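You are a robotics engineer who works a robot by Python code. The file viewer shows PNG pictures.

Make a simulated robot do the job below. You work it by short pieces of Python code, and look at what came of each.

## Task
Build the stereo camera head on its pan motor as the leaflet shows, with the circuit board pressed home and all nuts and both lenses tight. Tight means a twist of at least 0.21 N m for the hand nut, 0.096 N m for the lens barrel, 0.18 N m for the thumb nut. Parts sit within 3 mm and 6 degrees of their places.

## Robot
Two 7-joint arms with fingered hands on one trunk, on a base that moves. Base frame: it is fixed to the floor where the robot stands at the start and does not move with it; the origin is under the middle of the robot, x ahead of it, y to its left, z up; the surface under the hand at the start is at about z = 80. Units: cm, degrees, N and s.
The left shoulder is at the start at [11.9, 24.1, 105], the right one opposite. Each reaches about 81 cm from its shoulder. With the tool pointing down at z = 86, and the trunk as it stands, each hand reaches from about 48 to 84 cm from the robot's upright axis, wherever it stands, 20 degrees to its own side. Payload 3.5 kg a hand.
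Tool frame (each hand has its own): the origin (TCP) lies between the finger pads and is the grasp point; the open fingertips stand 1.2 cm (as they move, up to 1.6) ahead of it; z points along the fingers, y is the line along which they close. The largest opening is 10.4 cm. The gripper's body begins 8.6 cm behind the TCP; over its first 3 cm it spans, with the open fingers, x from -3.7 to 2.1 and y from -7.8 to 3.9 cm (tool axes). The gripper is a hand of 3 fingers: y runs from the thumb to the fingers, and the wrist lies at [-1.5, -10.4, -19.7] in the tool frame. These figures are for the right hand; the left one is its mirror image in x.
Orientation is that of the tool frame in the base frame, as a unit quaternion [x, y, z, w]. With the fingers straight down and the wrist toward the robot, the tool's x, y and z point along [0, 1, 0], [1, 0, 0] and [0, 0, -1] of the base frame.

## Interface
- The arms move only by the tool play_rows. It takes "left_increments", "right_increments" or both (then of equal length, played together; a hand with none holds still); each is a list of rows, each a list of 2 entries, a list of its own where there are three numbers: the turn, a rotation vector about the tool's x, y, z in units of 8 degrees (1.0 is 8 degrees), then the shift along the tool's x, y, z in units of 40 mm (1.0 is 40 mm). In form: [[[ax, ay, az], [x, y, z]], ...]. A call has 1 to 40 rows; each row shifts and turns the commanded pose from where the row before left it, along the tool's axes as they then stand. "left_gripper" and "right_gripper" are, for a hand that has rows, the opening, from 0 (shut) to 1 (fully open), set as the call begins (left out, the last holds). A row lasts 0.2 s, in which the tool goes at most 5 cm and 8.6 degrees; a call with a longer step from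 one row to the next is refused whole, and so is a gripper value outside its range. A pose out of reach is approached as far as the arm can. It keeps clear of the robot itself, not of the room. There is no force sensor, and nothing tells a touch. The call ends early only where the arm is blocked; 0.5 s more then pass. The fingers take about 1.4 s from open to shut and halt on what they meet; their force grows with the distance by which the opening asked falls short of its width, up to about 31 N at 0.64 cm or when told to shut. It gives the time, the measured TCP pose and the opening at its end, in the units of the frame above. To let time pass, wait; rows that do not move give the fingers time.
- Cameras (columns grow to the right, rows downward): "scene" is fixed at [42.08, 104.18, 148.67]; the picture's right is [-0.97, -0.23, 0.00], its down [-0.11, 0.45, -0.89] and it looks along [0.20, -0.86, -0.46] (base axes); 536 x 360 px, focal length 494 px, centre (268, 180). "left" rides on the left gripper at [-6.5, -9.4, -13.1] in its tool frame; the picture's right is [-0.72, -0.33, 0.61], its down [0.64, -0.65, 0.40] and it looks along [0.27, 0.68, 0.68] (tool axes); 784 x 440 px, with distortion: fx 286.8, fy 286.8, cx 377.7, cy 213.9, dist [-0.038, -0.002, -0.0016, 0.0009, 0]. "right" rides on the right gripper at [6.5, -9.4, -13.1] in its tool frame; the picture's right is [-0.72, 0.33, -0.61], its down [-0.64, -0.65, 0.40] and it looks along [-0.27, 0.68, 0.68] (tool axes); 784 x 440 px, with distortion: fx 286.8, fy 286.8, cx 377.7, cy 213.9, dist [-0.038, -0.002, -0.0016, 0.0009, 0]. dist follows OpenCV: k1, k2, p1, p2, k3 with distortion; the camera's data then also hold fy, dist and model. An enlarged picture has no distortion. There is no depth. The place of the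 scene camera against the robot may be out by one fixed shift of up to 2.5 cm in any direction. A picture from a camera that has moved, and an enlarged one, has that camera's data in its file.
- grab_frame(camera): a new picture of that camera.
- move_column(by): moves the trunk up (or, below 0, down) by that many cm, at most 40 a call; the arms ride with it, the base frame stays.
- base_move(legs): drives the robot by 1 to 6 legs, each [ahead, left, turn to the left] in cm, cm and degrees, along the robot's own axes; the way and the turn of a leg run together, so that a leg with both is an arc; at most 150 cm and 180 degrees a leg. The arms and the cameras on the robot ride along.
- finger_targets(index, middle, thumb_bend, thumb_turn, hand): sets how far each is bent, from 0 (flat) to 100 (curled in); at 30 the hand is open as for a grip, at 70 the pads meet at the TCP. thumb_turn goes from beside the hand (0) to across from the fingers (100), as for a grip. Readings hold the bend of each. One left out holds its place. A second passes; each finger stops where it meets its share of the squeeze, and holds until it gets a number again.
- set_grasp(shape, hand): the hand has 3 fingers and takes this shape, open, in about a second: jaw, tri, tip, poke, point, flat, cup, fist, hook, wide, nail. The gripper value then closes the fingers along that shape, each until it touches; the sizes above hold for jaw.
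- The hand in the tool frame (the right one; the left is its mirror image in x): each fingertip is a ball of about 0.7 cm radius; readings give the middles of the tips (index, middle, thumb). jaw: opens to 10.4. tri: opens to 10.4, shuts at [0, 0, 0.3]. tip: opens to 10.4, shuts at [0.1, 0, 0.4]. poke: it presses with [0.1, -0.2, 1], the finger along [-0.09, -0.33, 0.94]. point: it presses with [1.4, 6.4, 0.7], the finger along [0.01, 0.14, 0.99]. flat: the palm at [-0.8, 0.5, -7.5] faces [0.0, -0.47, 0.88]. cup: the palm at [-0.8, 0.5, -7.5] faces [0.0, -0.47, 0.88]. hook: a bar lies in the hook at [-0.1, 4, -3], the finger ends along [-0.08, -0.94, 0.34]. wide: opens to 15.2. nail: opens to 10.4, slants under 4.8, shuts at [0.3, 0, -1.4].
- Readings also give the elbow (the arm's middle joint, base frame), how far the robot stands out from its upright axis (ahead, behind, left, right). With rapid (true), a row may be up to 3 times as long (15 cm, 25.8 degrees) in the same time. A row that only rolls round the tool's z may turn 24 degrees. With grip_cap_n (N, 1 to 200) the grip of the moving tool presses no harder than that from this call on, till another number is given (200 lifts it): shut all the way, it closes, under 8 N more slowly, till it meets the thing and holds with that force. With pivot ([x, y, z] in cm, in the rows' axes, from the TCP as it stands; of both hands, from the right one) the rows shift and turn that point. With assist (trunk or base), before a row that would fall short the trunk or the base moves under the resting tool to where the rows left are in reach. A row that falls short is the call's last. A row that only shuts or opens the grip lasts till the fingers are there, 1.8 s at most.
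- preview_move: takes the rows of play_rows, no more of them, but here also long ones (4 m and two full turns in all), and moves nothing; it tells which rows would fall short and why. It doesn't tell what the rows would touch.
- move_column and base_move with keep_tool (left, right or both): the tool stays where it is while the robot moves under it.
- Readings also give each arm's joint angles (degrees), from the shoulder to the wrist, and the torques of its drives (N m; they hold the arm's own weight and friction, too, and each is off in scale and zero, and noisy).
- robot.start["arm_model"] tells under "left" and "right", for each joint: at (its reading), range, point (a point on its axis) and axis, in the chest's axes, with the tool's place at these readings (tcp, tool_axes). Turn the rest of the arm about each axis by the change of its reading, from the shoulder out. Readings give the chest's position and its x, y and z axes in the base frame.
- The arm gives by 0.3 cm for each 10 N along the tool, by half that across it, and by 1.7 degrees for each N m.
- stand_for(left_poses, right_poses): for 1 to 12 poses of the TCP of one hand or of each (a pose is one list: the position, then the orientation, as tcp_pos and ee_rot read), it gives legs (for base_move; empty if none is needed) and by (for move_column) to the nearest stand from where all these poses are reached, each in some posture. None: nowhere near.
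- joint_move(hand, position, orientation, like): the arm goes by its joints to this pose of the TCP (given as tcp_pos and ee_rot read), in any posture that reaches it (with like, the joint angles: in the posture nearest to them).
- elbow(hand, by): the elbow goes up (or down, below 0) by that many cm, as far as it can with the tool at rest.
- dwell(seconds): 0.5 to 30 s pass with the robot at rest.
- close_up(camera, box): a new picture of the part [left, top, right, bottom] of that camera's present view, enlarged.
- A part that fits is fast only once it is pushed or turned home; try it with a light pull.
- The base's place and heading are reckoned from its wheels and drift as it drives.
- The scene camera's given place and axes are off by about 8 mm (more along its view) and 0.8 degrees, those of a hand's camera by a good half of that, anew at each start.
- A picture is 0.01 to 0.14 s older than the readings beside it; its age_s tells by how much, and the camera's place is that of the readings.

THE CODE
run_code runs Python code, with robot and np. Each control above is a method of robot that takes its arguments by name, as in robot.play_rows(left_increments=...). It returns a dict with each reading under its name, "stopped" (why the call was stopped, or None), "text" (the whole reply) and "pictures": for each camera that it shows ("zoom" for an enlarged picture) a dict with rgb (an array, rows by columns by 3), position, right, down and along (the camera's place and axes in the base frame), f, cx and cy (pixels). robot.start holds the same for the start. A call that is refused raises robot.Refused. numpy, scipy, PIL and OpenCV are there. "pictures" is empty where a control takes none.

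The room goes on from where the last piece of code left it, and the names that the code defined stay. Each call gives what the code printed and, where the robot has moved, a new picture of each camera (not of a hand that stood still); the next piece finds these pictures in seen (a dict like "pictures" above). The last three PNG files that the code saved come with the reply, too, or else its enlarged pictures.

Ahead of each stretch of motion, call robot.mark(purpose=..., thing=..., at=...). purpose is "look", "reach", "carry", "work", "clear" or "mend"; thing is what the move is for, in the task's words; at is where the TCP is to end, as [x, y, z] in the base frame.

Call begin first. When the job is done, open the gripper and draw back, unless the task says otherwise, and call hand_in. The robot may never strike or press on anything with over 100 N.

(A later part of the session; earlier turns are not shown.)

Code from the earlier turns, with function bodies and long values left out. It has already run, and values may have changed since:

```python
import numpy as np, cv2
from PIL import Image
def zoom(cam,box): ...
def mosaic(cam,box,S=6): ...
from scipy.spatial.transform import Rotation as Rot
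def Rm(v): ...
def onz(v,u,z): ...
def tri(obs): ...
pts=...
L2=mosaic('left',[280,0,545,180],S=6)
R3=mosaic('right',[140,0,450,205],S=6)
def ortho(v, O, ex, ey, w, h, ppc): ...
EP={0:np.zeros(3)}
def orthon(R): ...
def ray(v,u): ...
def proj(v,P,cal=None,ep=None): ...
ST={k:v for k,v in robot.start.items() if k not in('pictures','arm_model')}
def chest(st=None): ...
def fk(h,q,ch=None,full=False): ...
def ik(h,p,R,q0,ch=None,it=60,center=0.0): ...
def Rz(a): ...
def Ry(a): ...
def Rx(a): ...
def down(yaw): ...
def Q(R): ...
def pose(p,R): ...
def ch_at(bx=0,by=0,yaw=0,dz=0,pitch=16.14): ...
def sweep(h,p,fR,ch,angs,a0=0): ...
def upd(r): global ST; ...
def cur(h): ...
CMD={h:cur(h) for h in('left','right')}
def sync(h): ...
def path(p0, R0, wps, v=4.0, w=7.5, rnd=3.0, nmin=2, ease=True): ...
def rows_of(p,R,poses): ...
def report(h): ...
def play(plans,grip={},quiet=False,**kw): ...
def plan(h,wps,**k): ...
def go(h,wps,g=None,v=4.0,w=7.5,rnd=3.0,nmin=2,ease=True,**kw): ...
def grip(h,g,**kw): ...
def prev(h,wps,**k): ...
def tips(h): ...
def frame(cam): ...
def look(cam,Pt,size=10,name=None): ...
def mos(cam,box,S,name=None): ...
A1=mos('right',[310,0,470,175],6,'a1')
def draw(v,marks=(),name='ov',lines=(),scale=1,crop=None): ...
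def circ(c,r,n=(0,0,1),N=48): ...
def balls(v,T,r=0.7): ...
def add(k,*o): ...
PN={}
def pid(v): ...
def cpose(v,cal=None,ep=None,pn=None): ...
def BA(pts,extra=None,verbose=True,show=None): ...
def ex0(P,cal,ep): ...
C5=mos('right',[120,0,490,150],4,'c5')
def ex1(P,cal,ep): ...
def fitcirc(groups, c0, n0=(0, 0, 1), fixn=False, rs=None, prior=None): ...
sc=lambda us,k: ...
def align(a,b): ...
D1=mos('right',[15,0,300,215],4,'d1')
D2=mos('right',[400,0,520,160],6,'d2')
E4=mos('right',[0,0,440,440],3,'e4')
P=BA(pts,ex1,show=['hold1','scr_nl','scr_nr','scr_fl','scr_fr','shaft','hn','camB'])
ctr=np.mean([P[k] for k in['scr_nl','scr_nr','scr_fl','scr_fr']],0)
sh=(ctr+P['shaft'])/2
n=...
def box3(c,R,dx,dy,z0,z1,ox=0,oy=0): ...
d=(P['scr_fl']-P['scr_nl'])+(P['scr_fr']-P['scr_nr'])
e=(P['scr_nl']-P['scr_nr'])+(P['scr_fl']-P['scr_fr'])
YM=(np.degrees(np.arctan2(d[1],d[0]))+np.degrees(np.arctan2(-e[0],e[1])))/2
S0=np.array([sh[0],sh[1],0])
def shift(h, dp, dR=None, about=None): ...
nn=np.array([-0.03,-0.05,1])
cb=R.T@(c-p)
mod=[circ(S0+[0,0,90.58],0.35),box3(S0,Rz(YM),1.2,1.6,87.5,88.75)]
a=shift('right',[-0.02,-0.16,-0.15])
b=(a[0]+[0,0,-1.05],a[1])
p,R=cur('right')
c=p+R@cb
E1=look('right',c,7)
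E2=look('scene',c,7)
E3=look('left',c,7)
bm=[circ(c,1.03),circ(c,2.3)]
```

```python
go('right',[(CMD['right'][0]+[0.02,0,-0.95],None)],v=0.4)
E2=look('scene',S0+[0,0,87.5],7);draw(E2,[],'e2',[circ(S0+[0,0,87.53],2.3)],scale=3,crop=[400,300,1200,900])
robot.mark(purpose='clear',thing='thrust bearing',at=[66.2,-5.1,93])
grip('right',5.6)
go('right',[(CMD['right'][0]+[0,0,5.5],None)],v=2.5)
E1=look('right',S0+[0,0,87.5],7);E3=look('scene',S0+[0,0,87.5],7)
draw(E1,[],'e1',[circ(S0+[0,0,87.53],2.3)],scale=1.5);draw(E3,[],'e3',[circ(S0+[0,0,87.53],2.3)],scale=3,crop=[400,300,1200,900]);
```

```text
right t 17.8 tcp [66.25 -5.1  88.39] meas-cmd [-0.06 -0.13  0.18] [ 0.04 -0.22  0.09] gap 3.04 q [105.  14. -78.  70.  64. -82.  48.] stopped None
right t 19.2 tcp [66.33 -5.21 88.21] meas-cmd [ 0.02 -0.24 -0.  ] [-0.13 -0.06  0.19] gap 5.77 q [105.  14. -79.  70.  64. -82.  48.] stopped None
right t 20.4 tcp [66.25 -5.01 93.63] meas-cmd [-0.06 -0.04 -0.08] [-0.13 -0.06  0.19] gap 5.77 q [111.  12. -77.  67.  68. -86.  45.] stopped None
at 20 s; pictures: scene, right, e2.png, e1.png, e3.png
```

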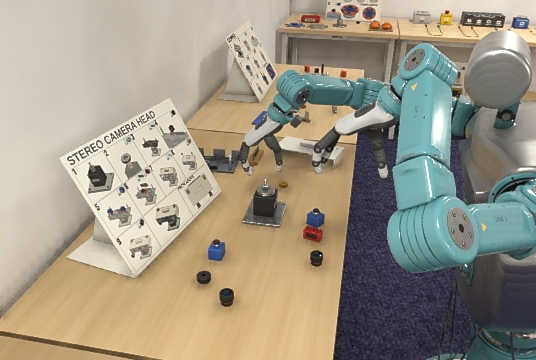

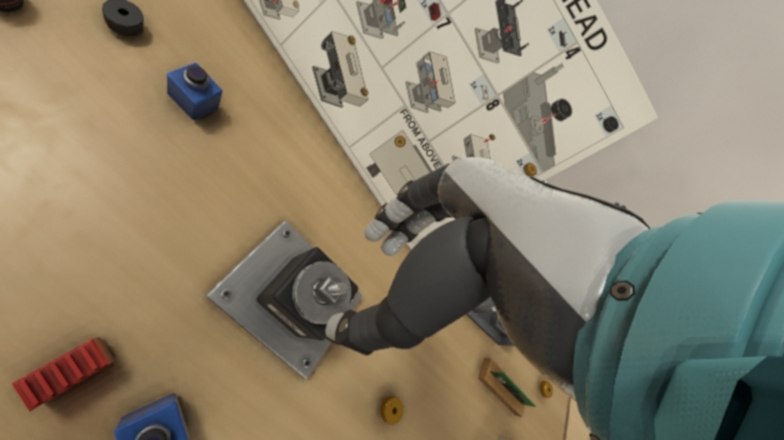

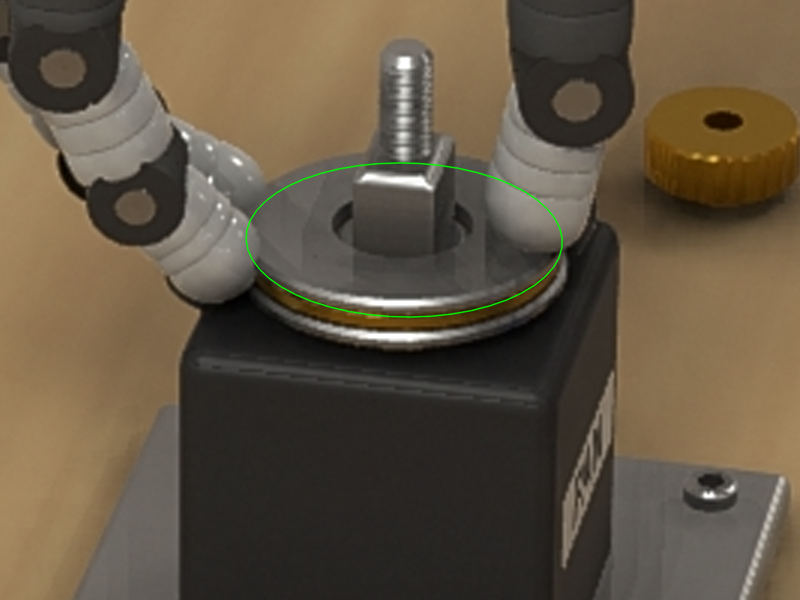

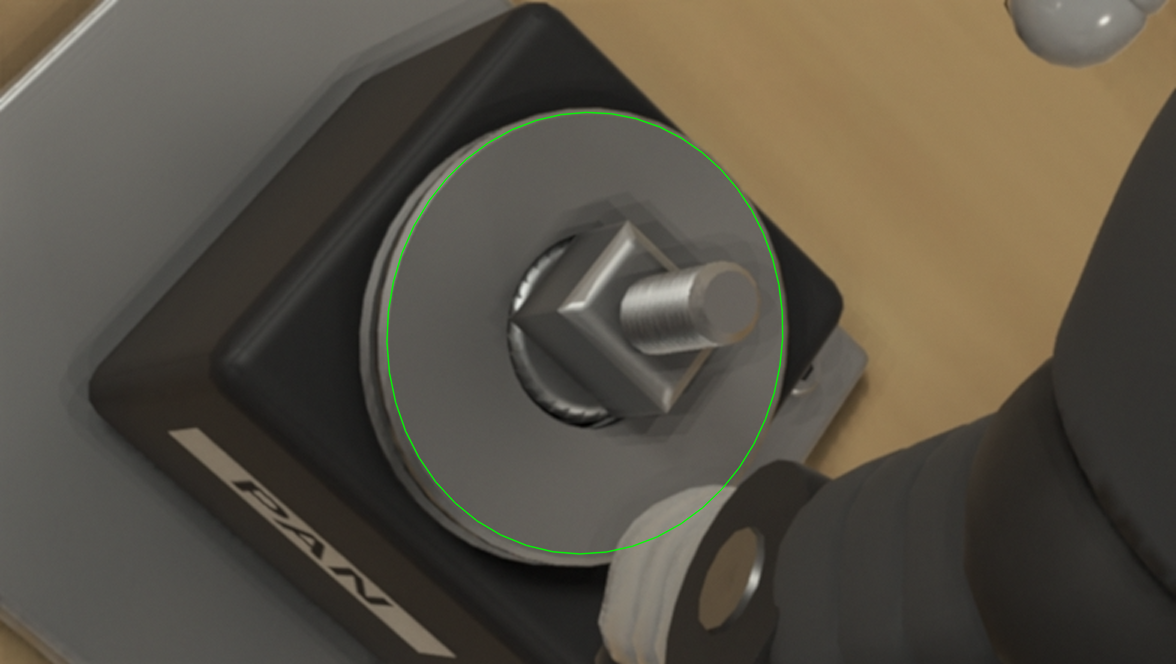

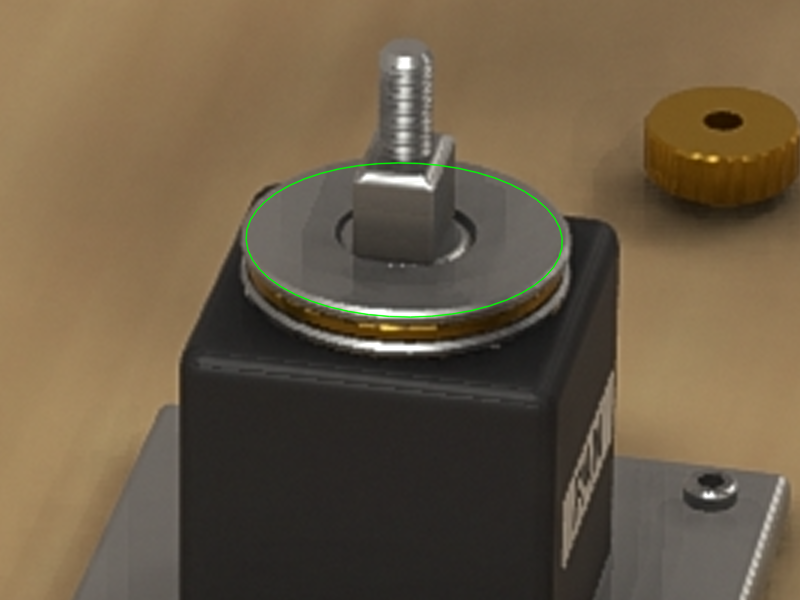

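```python
T2={
'hub':[(D2,(278,468)),(A1,(289,277)),(C5,(1060,47))],
'rearA_top':[(D2,(121,722)),(A1,(151,484)),(C5,(982,175))],
'rearA_bot':[(D2,(105,733)),(A1,(139,496)),(C5,(973,186))],
'rearB_top':[(D2,(134,150)),(A1,(135,1))],
'frontA_bot':[(D2,(411,915)),(A1,(452,673)),(C5,(1186,334))],
'w1a':[(D2,(548,824)),(A1,(551,570)),(C5,(1266,249))],
'w1b':[(D2,(538,746)),(A1,(540,507)),(C5,(1255,208))],
'w2a':[(D2,(528,675)),(A1,(528,447)),(C5,(1242,169))],
'w2b':[(D2,(513,556)),(A1,(511,351)),(C5,(1225,104))],
'w3a':[(D2,(501,462)),(A1,(495,275))],
'w3b':[(D2,(489,361)),(A1,(479,190))],
'w4a':[(D2,(483,308)),(A1,(471,147))],
'slotA_r':[(D2,(176,525)),(A1,(188,313)),(C5,(1000,62))],
'slotA_f':[(D2,(207,545)),(A1,(222,334)),(C5,(1026,78))],
'slotB_r':[(D2,(176,266)),(A1,(178,94))],
'pockA_r1':[(D2,(348,765)),(A1,(373,527)),(C5,(1138,218))],
'pockA_r2':[(D2,(342,621)),(A1,(361,409)),(C5,(1118,139))],
'pockM_r2':[(D2,(358,443)),(A1,(368,261))],
'pockB_r2':[(D2,(320,266)),(A1,(323,111))],
'pockA_f1':[(D2,(454,824)),(A1,(476,585)),(C5,(1205,267))],
'notchA':[(D2,(437,742)),(A1,(463,525))],
}
TP={k:tri(o)[0] for k,o in T2.items()}
pa,pb_=P['postA'],P['postB'];Yc=(pa-pb_);Yc[2]=0;Yc/=np.linalg.norm(Yc);Xc=np.cross(Yc,[0,0,1]);Rc=np.array([Xc,Yc,[0,0,1]]).T
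Oc=TP['hub'].copy();Oc[2]=80.07
print('hub',TP['hub'],'yaw',np.degrees(np.arctan2(Xc[1],Xc[0])))
for k in TP: print(k,Rc.T@(TP[k]-Oc),np.array(tri(T2[k])[1]))
print(Rc.T@(pa-Oc),Rc.T@(pb_-Oc))
for u in [(250,415),(232,445),(321,505),(303,521),(240,470),(300,450)]: print(Rc.T@(onz(D2,u,TP['hub'][2])-Oc),np.linalg.norm(onz(D2,u,TP['hub'][2])-TP['hub']))
for u in [(259,432),(296,460),(298,504),(260,476)]: print(Rc.T@(onz(D2,u,TP['hub'][2])-Oc))
```

```text
hub [ 90.48 -28.87  81.44] yaw 95.24495380160067
hub [0.   0.   1.37] [0.09 0.04 0.13]
rearA_top [3.8  9.81 0.49] [0.02 0.01 0.02]
rearA_bot [3.84 9.79 0.05] [0.01 0.01 0.01]
rearB_top [  3.73 -10.1    0.47] [0.01 0.01]
frontA_bot [-5.26  9.85  0.09] [0.01 0.01 0.01]
w1a [-5.21  9.81  3.84] [0.01 0.02 0.02]
w1b [-5.32  7.48  3.79] [0.01 0.   0.02]
w2a [-5.26  5.34  3.8 ] [0.02 0.03 0.02]
w2b [-5.29  1.51  3.82] [0.04 0.01 0.04]
w3a [-5.33 -1.88  3.75] [0. 0.]
w3b [-5.16 -5.42  3.88] [0. 0.]
w4a [-5.23 -7.64  3.85] [0.01 0.01]
slotA_r [3.1  4.19 1.28] [0.07 0.03 0.06]
slotA_f [2.21 4.29 1.38] [0.01 0.02 0.01]
slotB_r [ 3.26 -4.35  1.57] [0.02 0.02]
pockA_r1 [-1.57  8.72  1.74] [0.04 0.   0.04]
pockA_r2 [-1.72  4.12  1.62] [0.02 0.04 0.05]
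pockM_r2 [-2.48 -2.36  1.84] [0.01 0.01]
pockB_r2 [-1.69 -8.89  1.66] [0.01 0.01]
pockA_f1 [-4.83  8.53  1.75] [0.04 0.01 0.03]
notchA [-5.52  5.08  1.02] [0.02 0.02]
[2.25 8.45 5.38] [ 2.25 -8.61  5.4 ]
[ 0.75 -1.24  1.37] 1.4547365053048344
[1.37 0.32 1.37] 1.4016897644434196
[-1.54  0.14  1.37] 1.5479463190617926
[-0.89  1.19  1.37] 1.4853022116103178
[1.13 0.99 1.37] 1.5005812297318173
[-0.91 -1.33  1.37] 1.6050502901769463
[ 0.47 -0.86  1.37]
[-0.75 -0.84  1.37]
[-0.75  0.71  1.37]
[0.49 0.69 1.37]
at 20 s; pictures: none, as the robot has not moved
```

```python
def follow(h,poses,q,ch,center=2,show=False):
    worst=0;Qs=[]
    for p,R in poses:
        q,e=ik(h,p,R,q,ch,it=20,center=center);worst=max(worst,e);Qs.append(q)
    return q,worst,np.array(Qs)
hub=TP['hub']
for bx,by,yw in[(10,0,0),(12,0,0),(14,0,0),(16,0,0),(14,-5,0),(14,5,0)]:
    ch=ch_at(bx,by,yw)
    q1,e1=ik('right',np.array([hub[0],hub[1],81.6]),down(8),ST['right_joint angles'],ch,center=3)
    ps=path(np.array([hub[0],hub[1],81.6]),down(8),[([hub[0],hub[1],88],down(8)),([72,-22,93],down(-50)),([65.7,-5.5,93],down(-86)),([65.7,-5.5,89],down(-86))])
    q2,e2,Qs=follow('right',ps,q1,ch)
    J=fk('right',q2,ch,True)[2]
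    print(bx,by,'pick',q1.round(0),round(e1,2),'place',q2.round(0),round(e2,2),'elbow',J[3][0].round(0),'wrist',J[5][0].round(0))
```

```text
10 0 pick [100.  16. -75.  19.  80. -51.  -7.] 1.1 place [ 126.   -4. -113.   70.  101. -109.  152.] 0.93 elbow [ 50. -19. 114.] wrist [ 63.   5. 109.]
12 0 pick [ 97.  23. -72.  33.  73. -54.   1.] 0.0 place [ 128.   -3. -113.   76.  104. -108.  156.] 0.0 elbow [ 52. -20. 115.] wrist [ 63.   5. 109.]
14 0 pick [ 96.  31. -74.  49.  70. -56.  10.] 0.0 place [ 130.   -2. -114.   82.  106. -106.  160.] 0.0 elbow [ 54. -20. 116.] wrist [ 63.   5. 109.]
16 0 pick [ 95.  36. -75.  59.  68. -57.  17.] 0.0 place [ 132.   -2. -114.   87.  109. -105.  164.] 0.0 elbow [ 55. -21. 117.] wrist [ 63.   5. 109.]
14 -5 pick [ 96.  27. -75.  51.  66. -57.  18.] 0.0 place [ 128.  -12. -113.   70.  108. -109.  159.] 0.0 elbow [ 53. -20. 115.] wrist [ 63.   5. 109.]
14 5 pick [ 96.  33. -72.  42.  75. -55.   0.] 0.0 place [ 131.    7. -114.   91.  104. -106.  161.] 0.0 elbow [ 54. -20. 117.] wrist [ 63.   5. 109.]
at 20 s; pictures: none, as the robot has not moved
```

```python
robot.mark(purpose='reach',thing='chassis',at=[90.5,-28.9,81.7])
go('right',[([70,-28.5,93],down(10))],g=4.8)
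r=upd(robot.base_move(legs=[[15.5,0,0]]));print(r['text'])
EPOCH=1;EP[1]=np.zeros(3)
sync('right');sync('left')
```

```text
right t 22.4 tcp [ 69.95 -28.74  93.2 ] meas-cmd [-0.05 -0.24  0.2 ] [ 0.03 -0.32  0.07] gap 4.83 q [104.  44. -71.  76.  71. -72.  21.] stopped None
time: 24.3
left_tcp_pos: [58.79, 21.9, 109.45]
left_ee_rot: [0.707, 0.707, 0.0, 0.0]
left_finger_gap: 10.34
left_shape: jaw
left_bend: [30.0, 30.0, 30.0, 97.0]
left_fingertips: [[-0.6, 5.8, 0.34], [1.13, 5.77, 0.37], [-0.04, -5.91, 0.19]]
left_joint angles: [123.0, 50.8, -52.4, 124.6, 91.8, -115.0, 70.0]
left_joint torques: [8.11, -0.66, 4.11, -2.02, -0.65, 0.29, -0.03]
left_elbow: [46.39, 46.03, 112.95]
right_tcp_pos: [85.22, -28.64, 93.16]
right_ee_rot: [0.643, 0.766, 0.002, 0.003]
right_finger_gap: 4.86
right_shape: jaw
right_bend: [51.0, 51.0, 51.0, 100.0]
right_fingertips: [[0.62, 3.06, 0.5], [-1.15, 3.07, 0.39], [0.0, -3.16, 0.38]]
right_joint angles: [103.9, 44.3, -71.1, 76.3, 70.9, -71.7, 21.1]
right_joint torques: [14.35, 2.22, 5.37, 1.47, -0.18, 0.63, 0.12]
right_elbow: [50.85, -42.98, 105.42]
trunk travel left (down, up): [-15.1, 60.3]
robot x, y, heading: [15.21, 0.11, -0.1]
stands out: [76.7, 24.0, 53.3, 50.3]
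chest position: [25.2, 0.13, 105.77]
chest axes: [[0.9611, 0.0003, -0.276], [-0.0003, 1.0, 0.0], [0.276, 0.0001, 0.9611]]
at 24 s; pictures: scene, right, left
```

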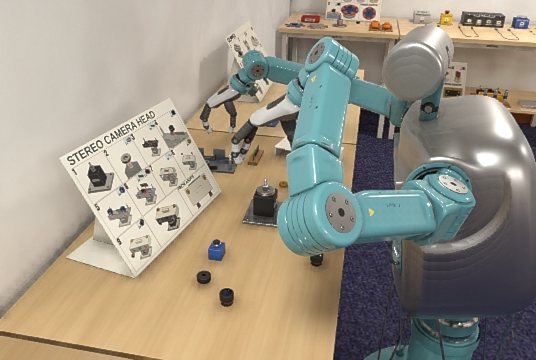

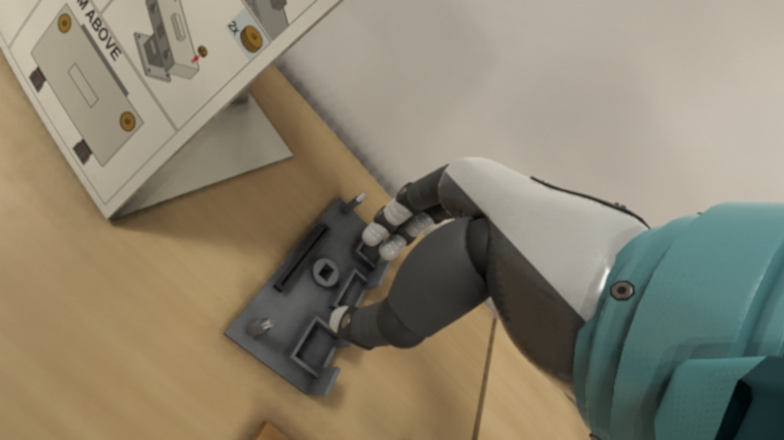

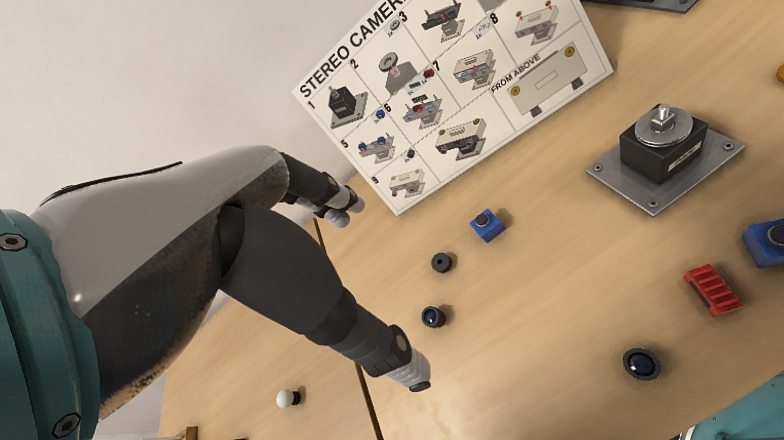

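```python
F1=mos('right',[210,180,400,405],6,'f1');F2=mos('right',[0,0,290,230],4,'f2');F3=mos('left',[400,20,784,390],4,'f3')
```

```text
at 24 s; pictures: f1.png, f2.png, f3.png
```

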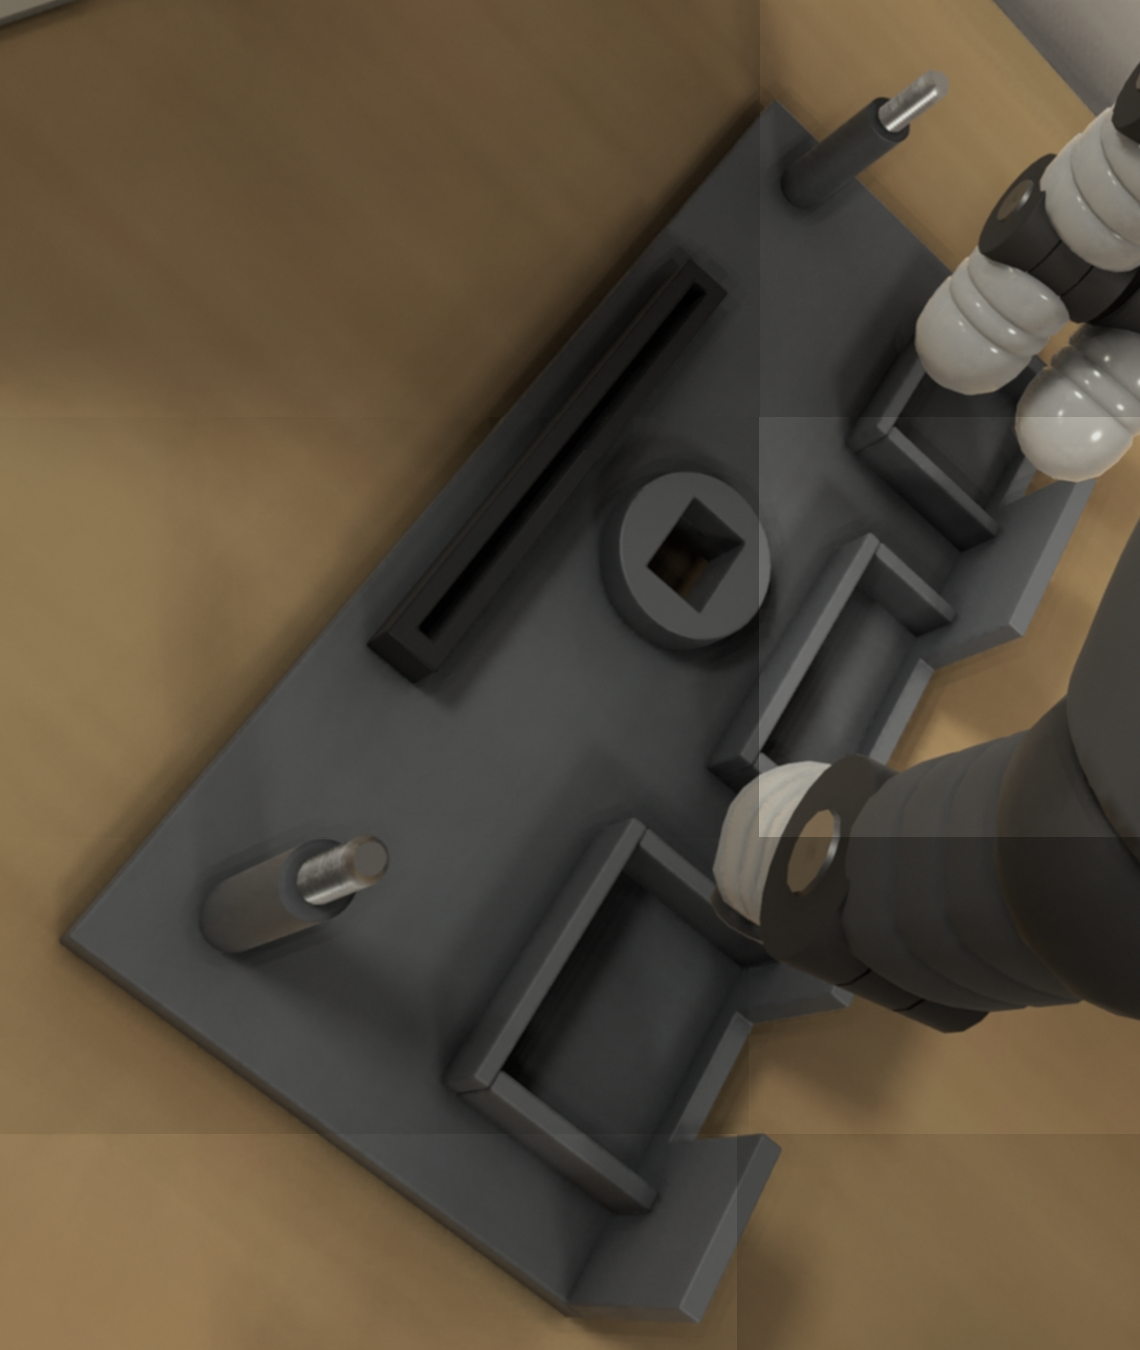

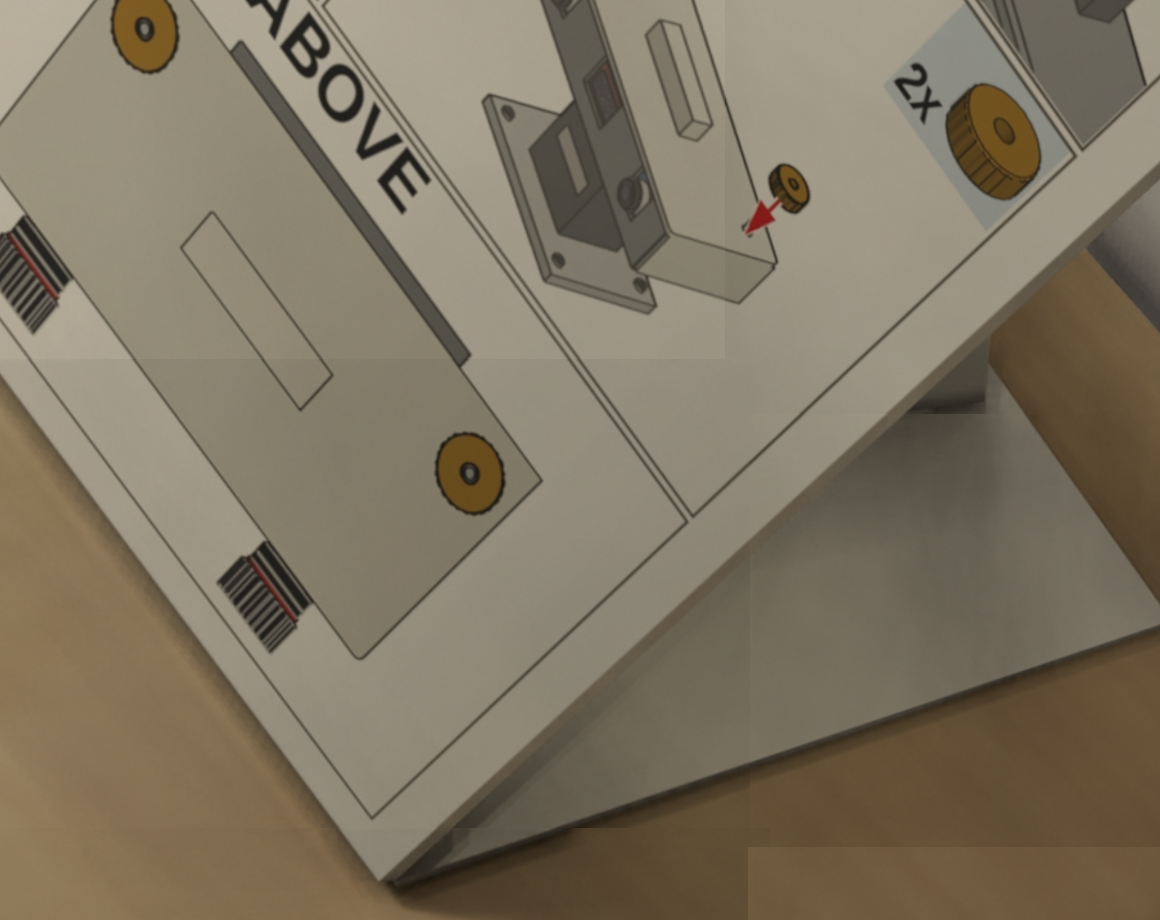

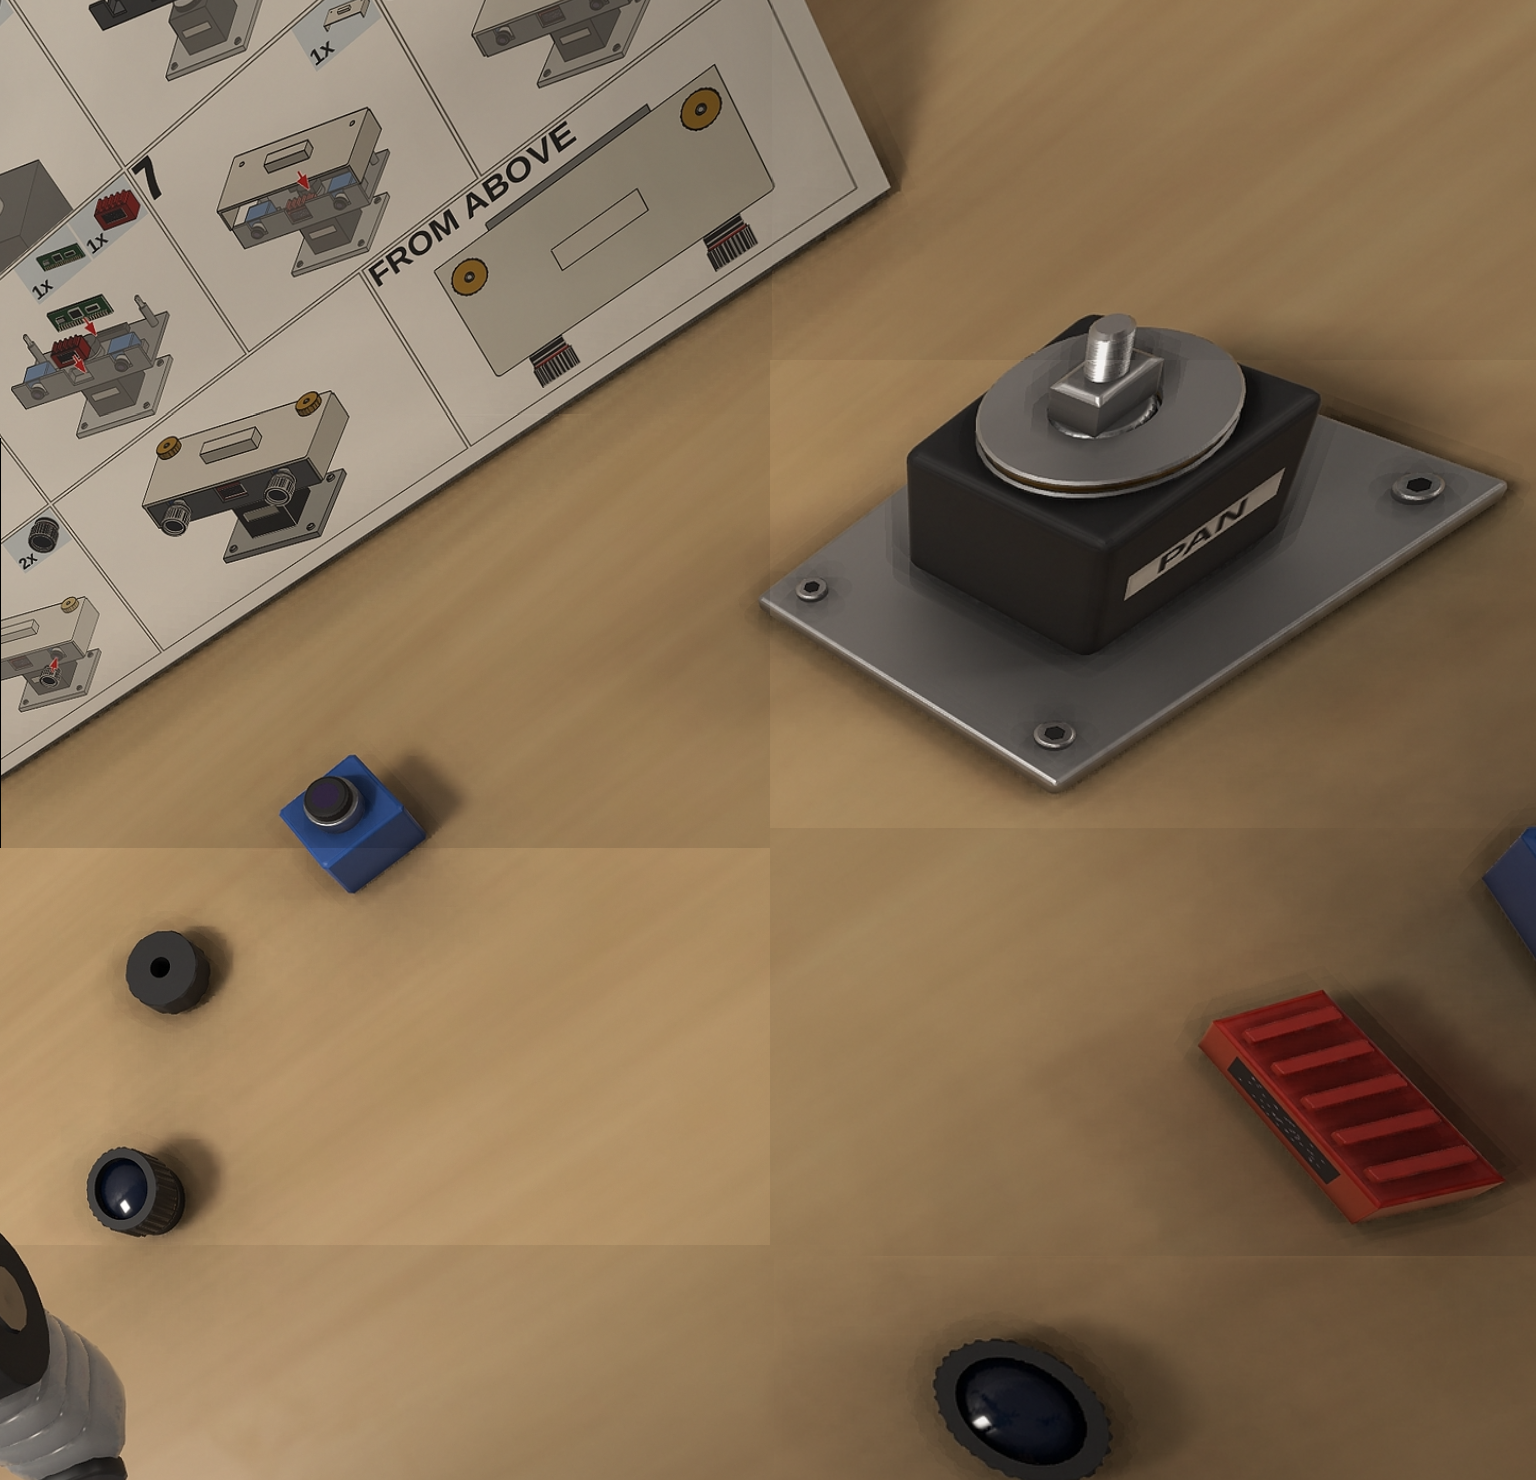

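```python
def toW(p,R=None,e=None):
    e=EP[EPOCH] if e is None else e;Rr=Rz(np.degrees(e[2]));c0=np.array([66,-6,0.])
    p=Rr@(np.array(p,float)-c0)+c0+[e[0],e[1],0]
    return p if R is None else (p,Rr@R)
def toO(p,R=None,e=None):
    e=EP[EPOCH] if e is None else e;Rr=Rz(-np.degrees(e[2]));c0=np.array([66,-6,0.])
    p=Rr@(np.array(p,float)-c0-[e[0],e[1],0])+c0
    return p if R is None else (p,Rr@R)
def cur(h): return toW(ST[h+'_tcp_pos'],Rot.from_quat(ST[h+'_ee_rot']).as_matrix())
def reBA(show=(),ex=None):
    global P
    old={h:toO(*CMD[h]) for h in CMD}
    P=BA(pts,ex or ex1,show=list(show))
    for h in CMD: CMD[h]=toW(*old[h])
add('postA',(F1,(371,859)));add('postB',(F1,(937,82)));add('tA',(F2,(145,29)),(F3,(469,277)));add('tB',(F2,(470,473)),(F3,(701,108)))
add('g7',(F2,(372,817)),(F3,(857,188)),(R3,(1049,1160)),(L2,(1556,247)));add('g2',(F3,(161,651)));add('g3',(F3,(469,446)));add('g5',(F3,(126,168)));add('g1',(F3,(51,503)))
add('scr_nl',(F3,(1055,733)));add('scr_nr',(F3,(1419,485)));add('scr_fl',(F3,(812,587)));add('shaft',(F3,(1113,327)));add('camB',(F3,(326,795)));add('hn',(F3,(160,967)))
add('ch_rA',*T2['rearA_top'],(F1,(75,940)));add('ch_rB',*T2['rearB_top'],(F1,(777,101)));add('wallA',(F1,(699,1322)));add('ch_w1b',*T2['w1b'],(F1,(781,1149)));add('ch_w3a',*T2['w3a'],(F1,(1024,635)))
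add('hub_h1',(D2,(259,432)),(F1,(693,497)));add('hub_h2',(D2,(296,460)),(F1,(745,543)));add('hub_h3',(D2,(298,504)),(F1,(701,612)));add('hub_h4',(D2,(260,476)),(F1,(647,566)))
reBA(['postA','postB','hub_h1','hub_h2','hub_h3','hub_h4','shaft','hold1','hn','ch_rA','ch_rB','scr_nl','scr_nr','scr_fl','scr_fr'])
Oc=np.mean([P['hub_h%d'%i] for i in(1,2,3,4)],0);zh=Oc[2];Oc[2]=80.05
Yc=P['postA']-P['postB']+P['ch_rA']-P['ch_rB'];Yc[2]=0;Yc/=np.linalg.norm(Yc);Xc=np.cross(Yc,[0,0,1]);Rc=np.array([Xc,Yc,[0,0,1]]).T
print('hub',Oc,zh,np.degrees(np.arctan2(Xc[1],Xc[0])))
L=lambda p:Rc.T@(p-Oc)
for k in['postA','postB','ch_rA','ch_rB','wallA','ch_w1b','ch_w3a','hub_h1','hub_h2','hub_h3','hub_h4']: print(k,L(P[k]))
for nm,z,us in[('pockA in',1.7,[(646,829),(500,1070),(657,1196)]),('pockA out',1.7,[(634,818),(476,1083)]),('pockM in',1.7,[(879,541),(957,616),(759,751)]),('pockB in',1.7,[(890,428),(999,531)]),('slot in',1.45,[(418,631),(431,641),(694,282),(706,292)]),('slot out',1.45,[(385,634),(435,671),(690,259),(729,293)]),('notch',1.05,[(738,1013),(752,1026),(920,660),(935,670)]),('wall',3.8,[(681,1308),(763,1133),(1008,624)])]:
    print(nm,[L(onz(F1,u,80.05+z))[:2] for u in us])
print('pockz',L(tri([(F1,(634,818)),(D2,(342,621))])[0]),L(tri([(F1,(871,533)),(D2,(358,443))])[0]),'slotz',L(tri([(F1,(690,259)),(D2,(176,266))])[0]),L(tri([(F1,(435,671)),(D2,(207,545))])[0]),'notch',L(tri([(F1,(752,1026)),(D2,(437,742))])[0]))
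```

```text
cost 47.77130509053379
scene [ 0.25 -1.22 -1.55] [ 0.33 -1.02  0.54]
left [ 0.53 -0.17 -0.08] [ 0.18 -0.18  0.03]
right [ 0.25 -0.39 -1.04] [-0.19 -0.5  -0.45]
ep 1 [-0.04 -0.09] -0.0311576151064263
scr_nl [61.71 -0.68 81.08] [0.02 0.02 0.01 0.02 0.02 0.02]
scr_nr [ 61.92 -10.45  81.07] [0.03 0.01 0.02 0.01 0.06 0.01 0.01 0.02 0.02]
scr_fl [69.49 -0.52 81.08] [0.01 0.02 0.01 0.01 0.02]
shaft [65.7  -5.5  90.58] [0.03 0.03 0.03 0.03 0.03]
hn [72.55 24.71 81.75] [0.01 0.02 0.02 0.01]
postA [ 81.89 -27.47  85.44] [0.06 0.07 0.01 0.03 0.02 0.04]
scr_fr [ 69.68 -10.29  81.08] [0.02 0.04 0.02]
hold1 [ 74.68 -33.26  80.07] [0.05 0.05 0.01]
postB [ 98.91 -25.92  85.43] [0.01 0.01 0.01]
ch_rA [ 80.4  -26.05  80.53] [0.01 0.01 0.03 0.04]
ch_rB [100.13 -24.28  80.57] [0.01 0.01 0.01]
hub_h1 [ 91.26 -28.34  81.45] [0.02 0.02]
hub_h2 [ 91.4  -29.6   81.42] [0.01 0.01]
hub_h3 [ 89.82 -29.73  81.44] [0. 0.]
hub_h4 [ 89.68 -28.49  81.46] [0.01 0.01]
hub [ 90.54 -29.04  80.05] 81.44266408374801 95.16284016906889
postA [2.35 8.48 5.39]
postB [ 2.35 -8.61  5.38]
ch_rA [3.89 9.83 0.48]
ch_rB [ 3.88 -9.98  0.52]
wallA [-5.09  9.88  3.85]
ch_w1b [-5.14  7.61  3.84]
ch_w3a [-5.11 -1.64  3.85]
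hub_h1 [ 0.63 -0.78  1.4 ]
hub_h2 [-0.63 -0.81  1.37]
hub_h3 [-0.63  0.78  1.39]
hub_h4 [0.63 0.81 1.41]
pockA in [array([-1.71,  4.41]), array([-1.72,  8.35]), array([-4.74,  8.41])]
pockA out [array([-1.45,  4.4 ]), array([-1.52,  8.66])]
pockM in [array([-2.68, -2.55]), array([-4.8 , -2.49]), array([-2.7 ,  2.19])]
pockB in [array([-1.71, -4.67]), array([-4.77, -4.65])]
slot in [array([2.99, 4.19]), array([2.74, 4.18]), array([ 3.01, -4.23]), array([ 2.71, -4.25])]
slot out [array([3.35, 4.55]), array([2.41, 4.5 ]), array([ 3.34, -4.56]), array([ 2.36, -4.6 ])]
notch [array([-4.84,  5.46]), array([-5.16,  5.48]), array([-4.83, -1.65]), array([-5.2 , -1.71])]
wall [array([-4.81,  9.87]), array([-4.78,  7.58]), array([-4.78, -1.6 ])]
pockz [-1.43  4.45  1.79] [-2.47 -2.52  1.74] slotz [ 3.32 -4.53  1.47] [2.42 4.52 1.5 ] notch [-5.03  5.59  1.34]
at 24 s; pictures: none, as the robot has not moved
```

```python
def CHmodel(O,R):
    f=lambda pts_:np.array(pts_,float)@R.T+O
    rect=lambda x0,x1,y0,y1,z:f([(x0,y0,z),(x1,y0,z),(x1,y1,z),(x0,y1,z),(x0,y0,z)])
    return [rect(-.63,.63,-.8,.8,1.4),circ(f([(0,0,1.4)])[0],1.5,R[:,2]),rect(-5.15,3.9,-9.92,9.92,0.48),rect(-4.8,-1.72,4.53,8.45,1.75),rect(-4.8,-1.72,-8.45,-4.53,1.75),rect(-4.8,-2.68,-2.37,2.37,1.75),rect(2.72,3.0,-4.21,4.21,1.48),
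      f([(2.35,8.55,.5),(2.35,8.55,5.39)]),f([(2.35,-8.55,.5),(2.35,-8.55,5.39)]),rect(-5.13,-4.8,7.58,9.92,3.85),rect(-5.13,-4.8,1.66,5.45,3.85),rect(-5.13,-4.8,-5.45,-1.66,3.85),rect(-5.13,-4.8,-9.92,-7.58,3.85)]
Rg=down(11)
tg=Oc+Rg@[0.15,0.03,0]
go('right',[([tg[0]-0.5,tg[1],88],Rg),([tg[0],tg[1],83.6],Rg)],v=3)
G1=look('right',Oc+[0,0,1.4],13);draw(G1,[tips('right')],'g1',CHmodel(Oc,Rc),scale=1.5)
print(tips('right'))
```

```text
right t 25.8 tcp [ 90.69 -28.93  83.73] meas-cmd [ 0.15 -0.04  0.13] [-0.02  0.16  0.25] gap 4.86 q [ 96.  34. -71.  54.  70. -59.   8.] stopped None
[[ 93.57 -27.72  83.22]
 [ 93.93 -29.46  83.33]
 [ 87.59 -29.55  83.36]]
at 26 s; pictures: scene, right, g1.png
```

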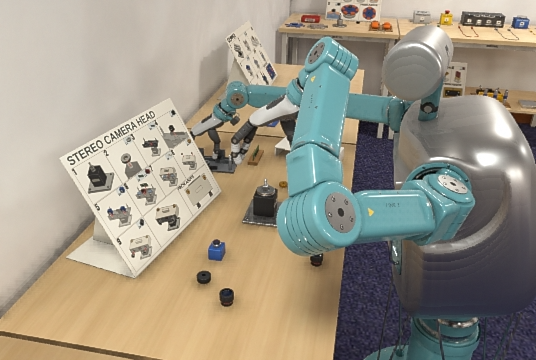

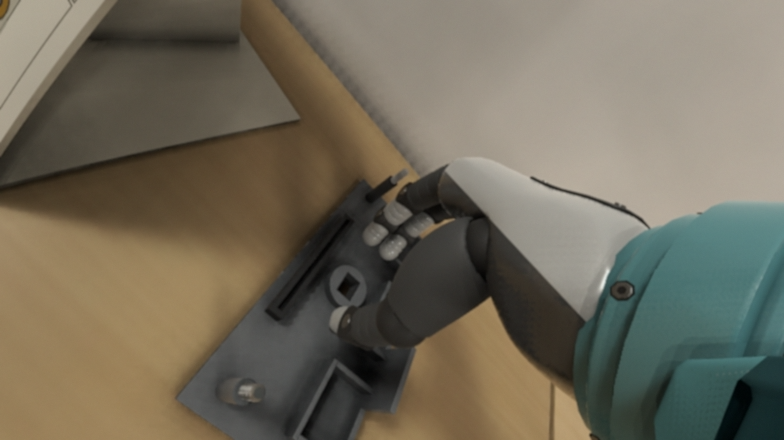

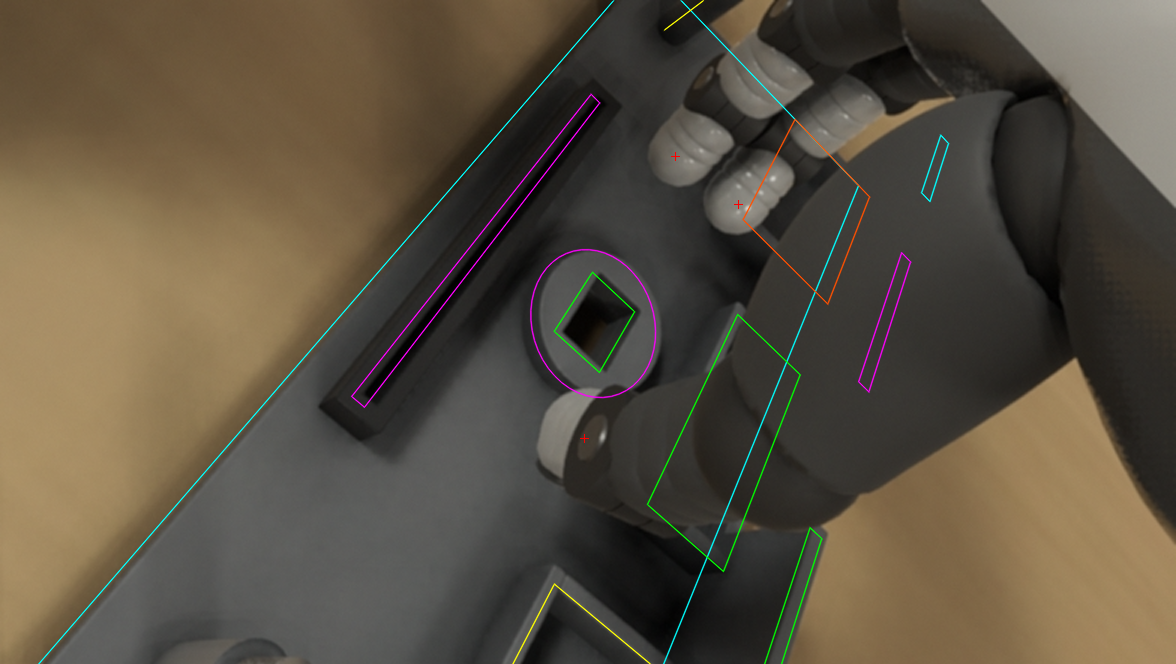

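```python
go('right',[([tg[0]-0.05,tg[1]-0.05,81.4],Rg)],v=0.8)
G1=look('right',Oc+[0,0,1.4],9);draw(G1,[tips('right')],'g1',CHmodel(Oc,Rc)[:2],scale=1.5)
grip('right',0,grip_cap_n=20);print(ST['right_fingertips'])
G2=look('right',Oc+[0,0,1.4],9);draw(G2,[tips('right')],'g2',CHmodel(Oc,Rc)[:2],scale=1.5)
G3=look('scene',Oc+[0,0,1.4],9);draw(G3,[tips('right')],'g3',CHmodel(Oc,Rc)[:2],scale=2);
```

```text
right t 26.9 tcp [ 90.63 -28.8   81.8 ] meas-cmd [0.14 0.14 0.4 ] [ 0.09 -0.07  0.09] gap 4.84 q [ 94.  34. -71.  54.  69. -57.   9.] stopped None
right t 27.7 tcp [ 90.59 -28.76  81.82] meas-cmd [0.1  0.18 0.42] [0.07 0.09 0.16] gap 3.85 q [ 94.  34. -71.  54.  69. -57.   8.] stopped None
[[0.69, 2.45, 0.4], [-1.16, 2.27, 0.4], [-0.08, -3.01, 0.38]]
at 28 s; pictures: scene, right, g1.png, g2.png, g3.png
```

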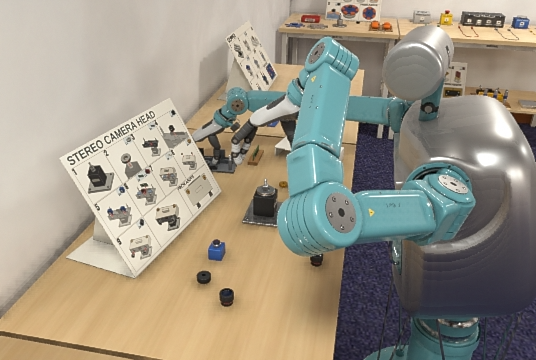

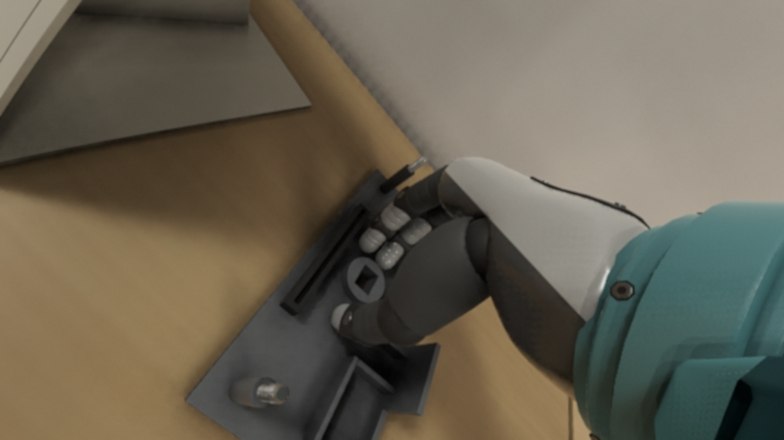

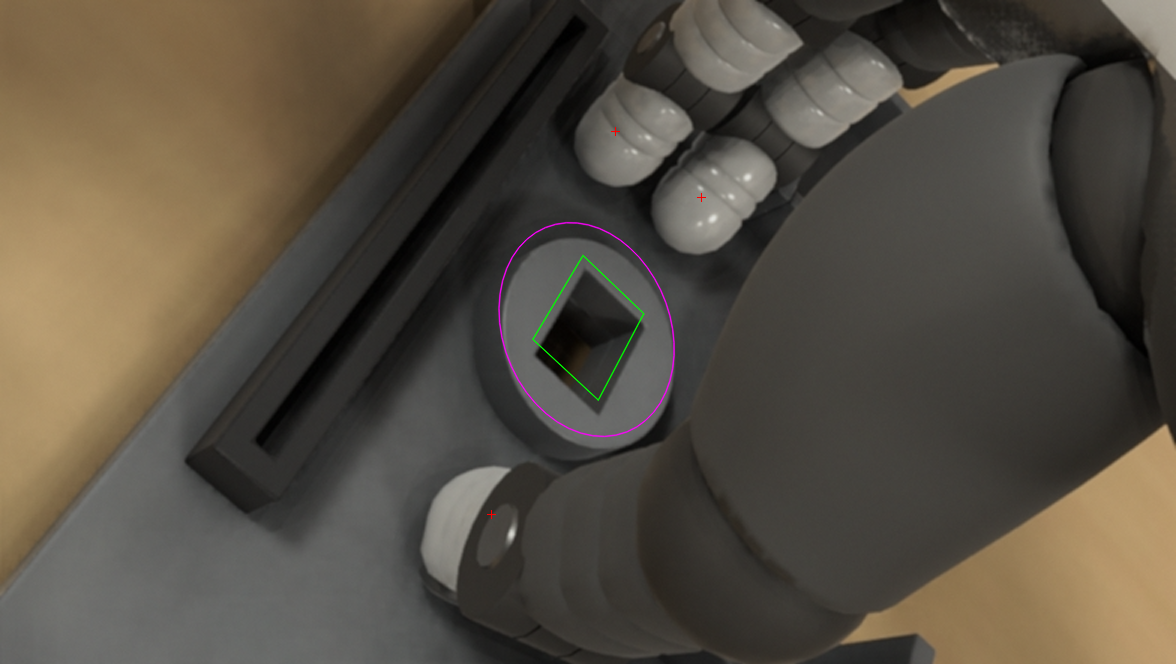

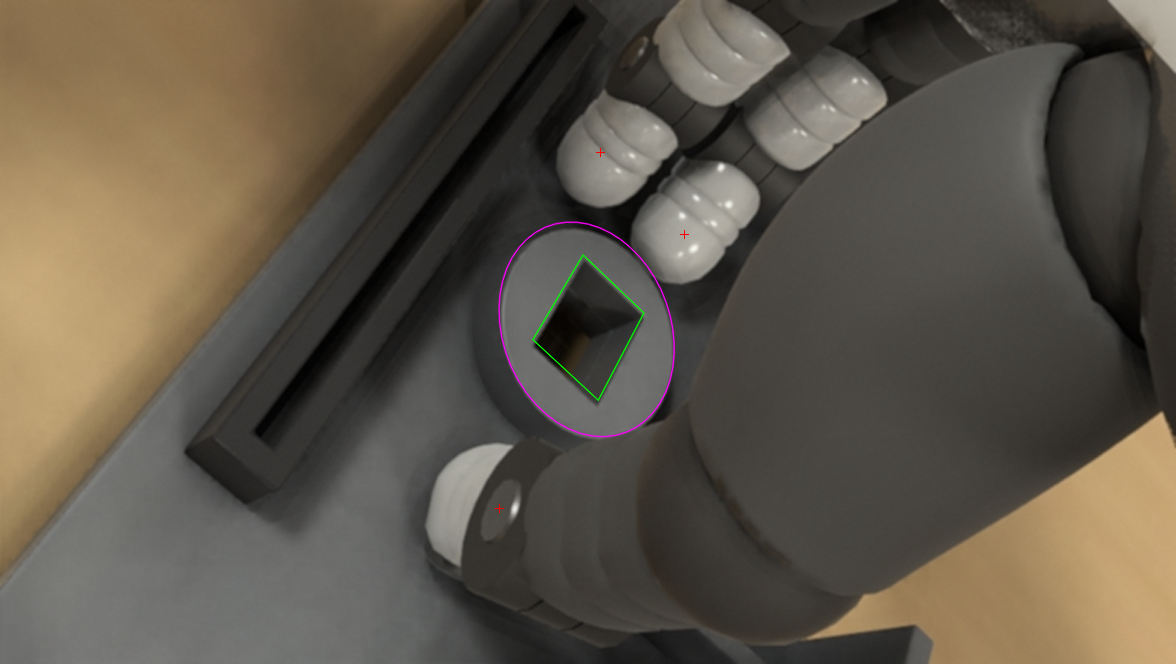

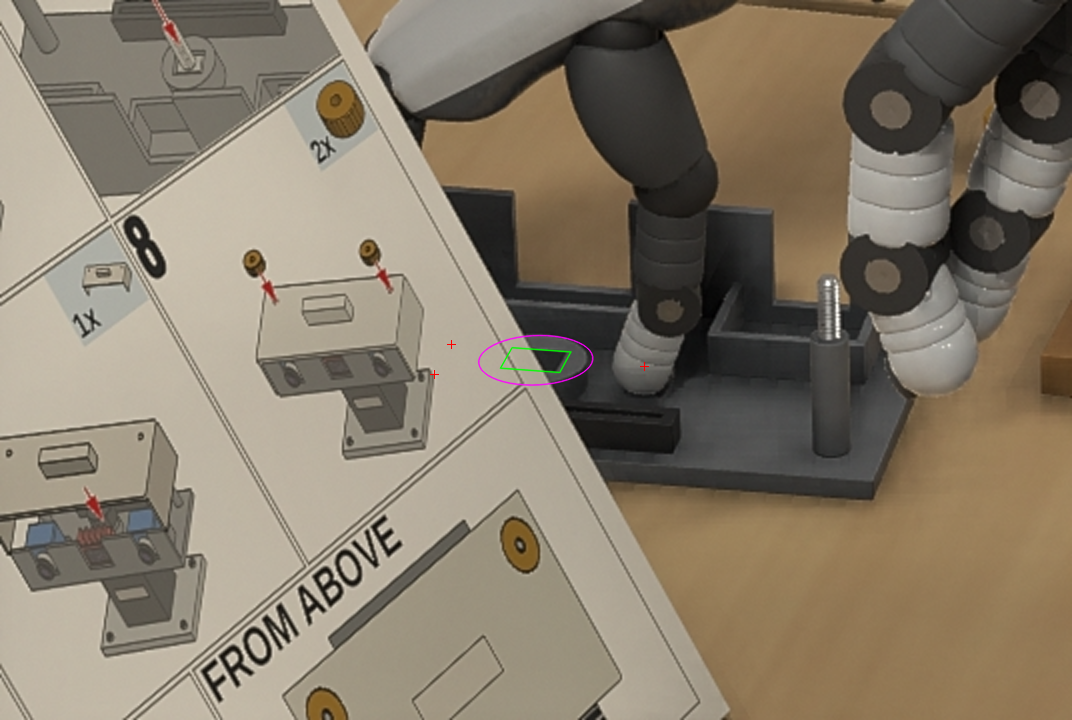

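```python
c=CMD['right']
play({'right':[(c[0]+[0,0,0.3],c[1])]*3},{'right':0},grip_cap_n=20);print(ST['right_fingertips'])
G2=look('right',Oc+[0,0,1.4],9);draw(G2,[tips('right')],'g2',CHmodel(Oc,Rc)[:2],scale=1.5)
G3=look('scene',Oc+[0,0,1.4],9);draw(G3,[tips('right')],'g3',CHmodel(Oc,Rc)[:2],scale=3,crop=[600,300,1400,800]);
```

```text
right t 28.8 tcp [ 90.58 -28.82  81.84] meas-cmd [0.09 0.12 0.14] [0.06 0.25 0.16] gap 2.34 q [ 94.  34. -71.  54.  69. -57.   9.] stopped None
[[0.71, 1.68, 0.43], [-1.07, 1.94, 0.32], [0.02, -1.89, 0.22]]
at 29 s; pictures: scene, right, g2.png, g3.png
```

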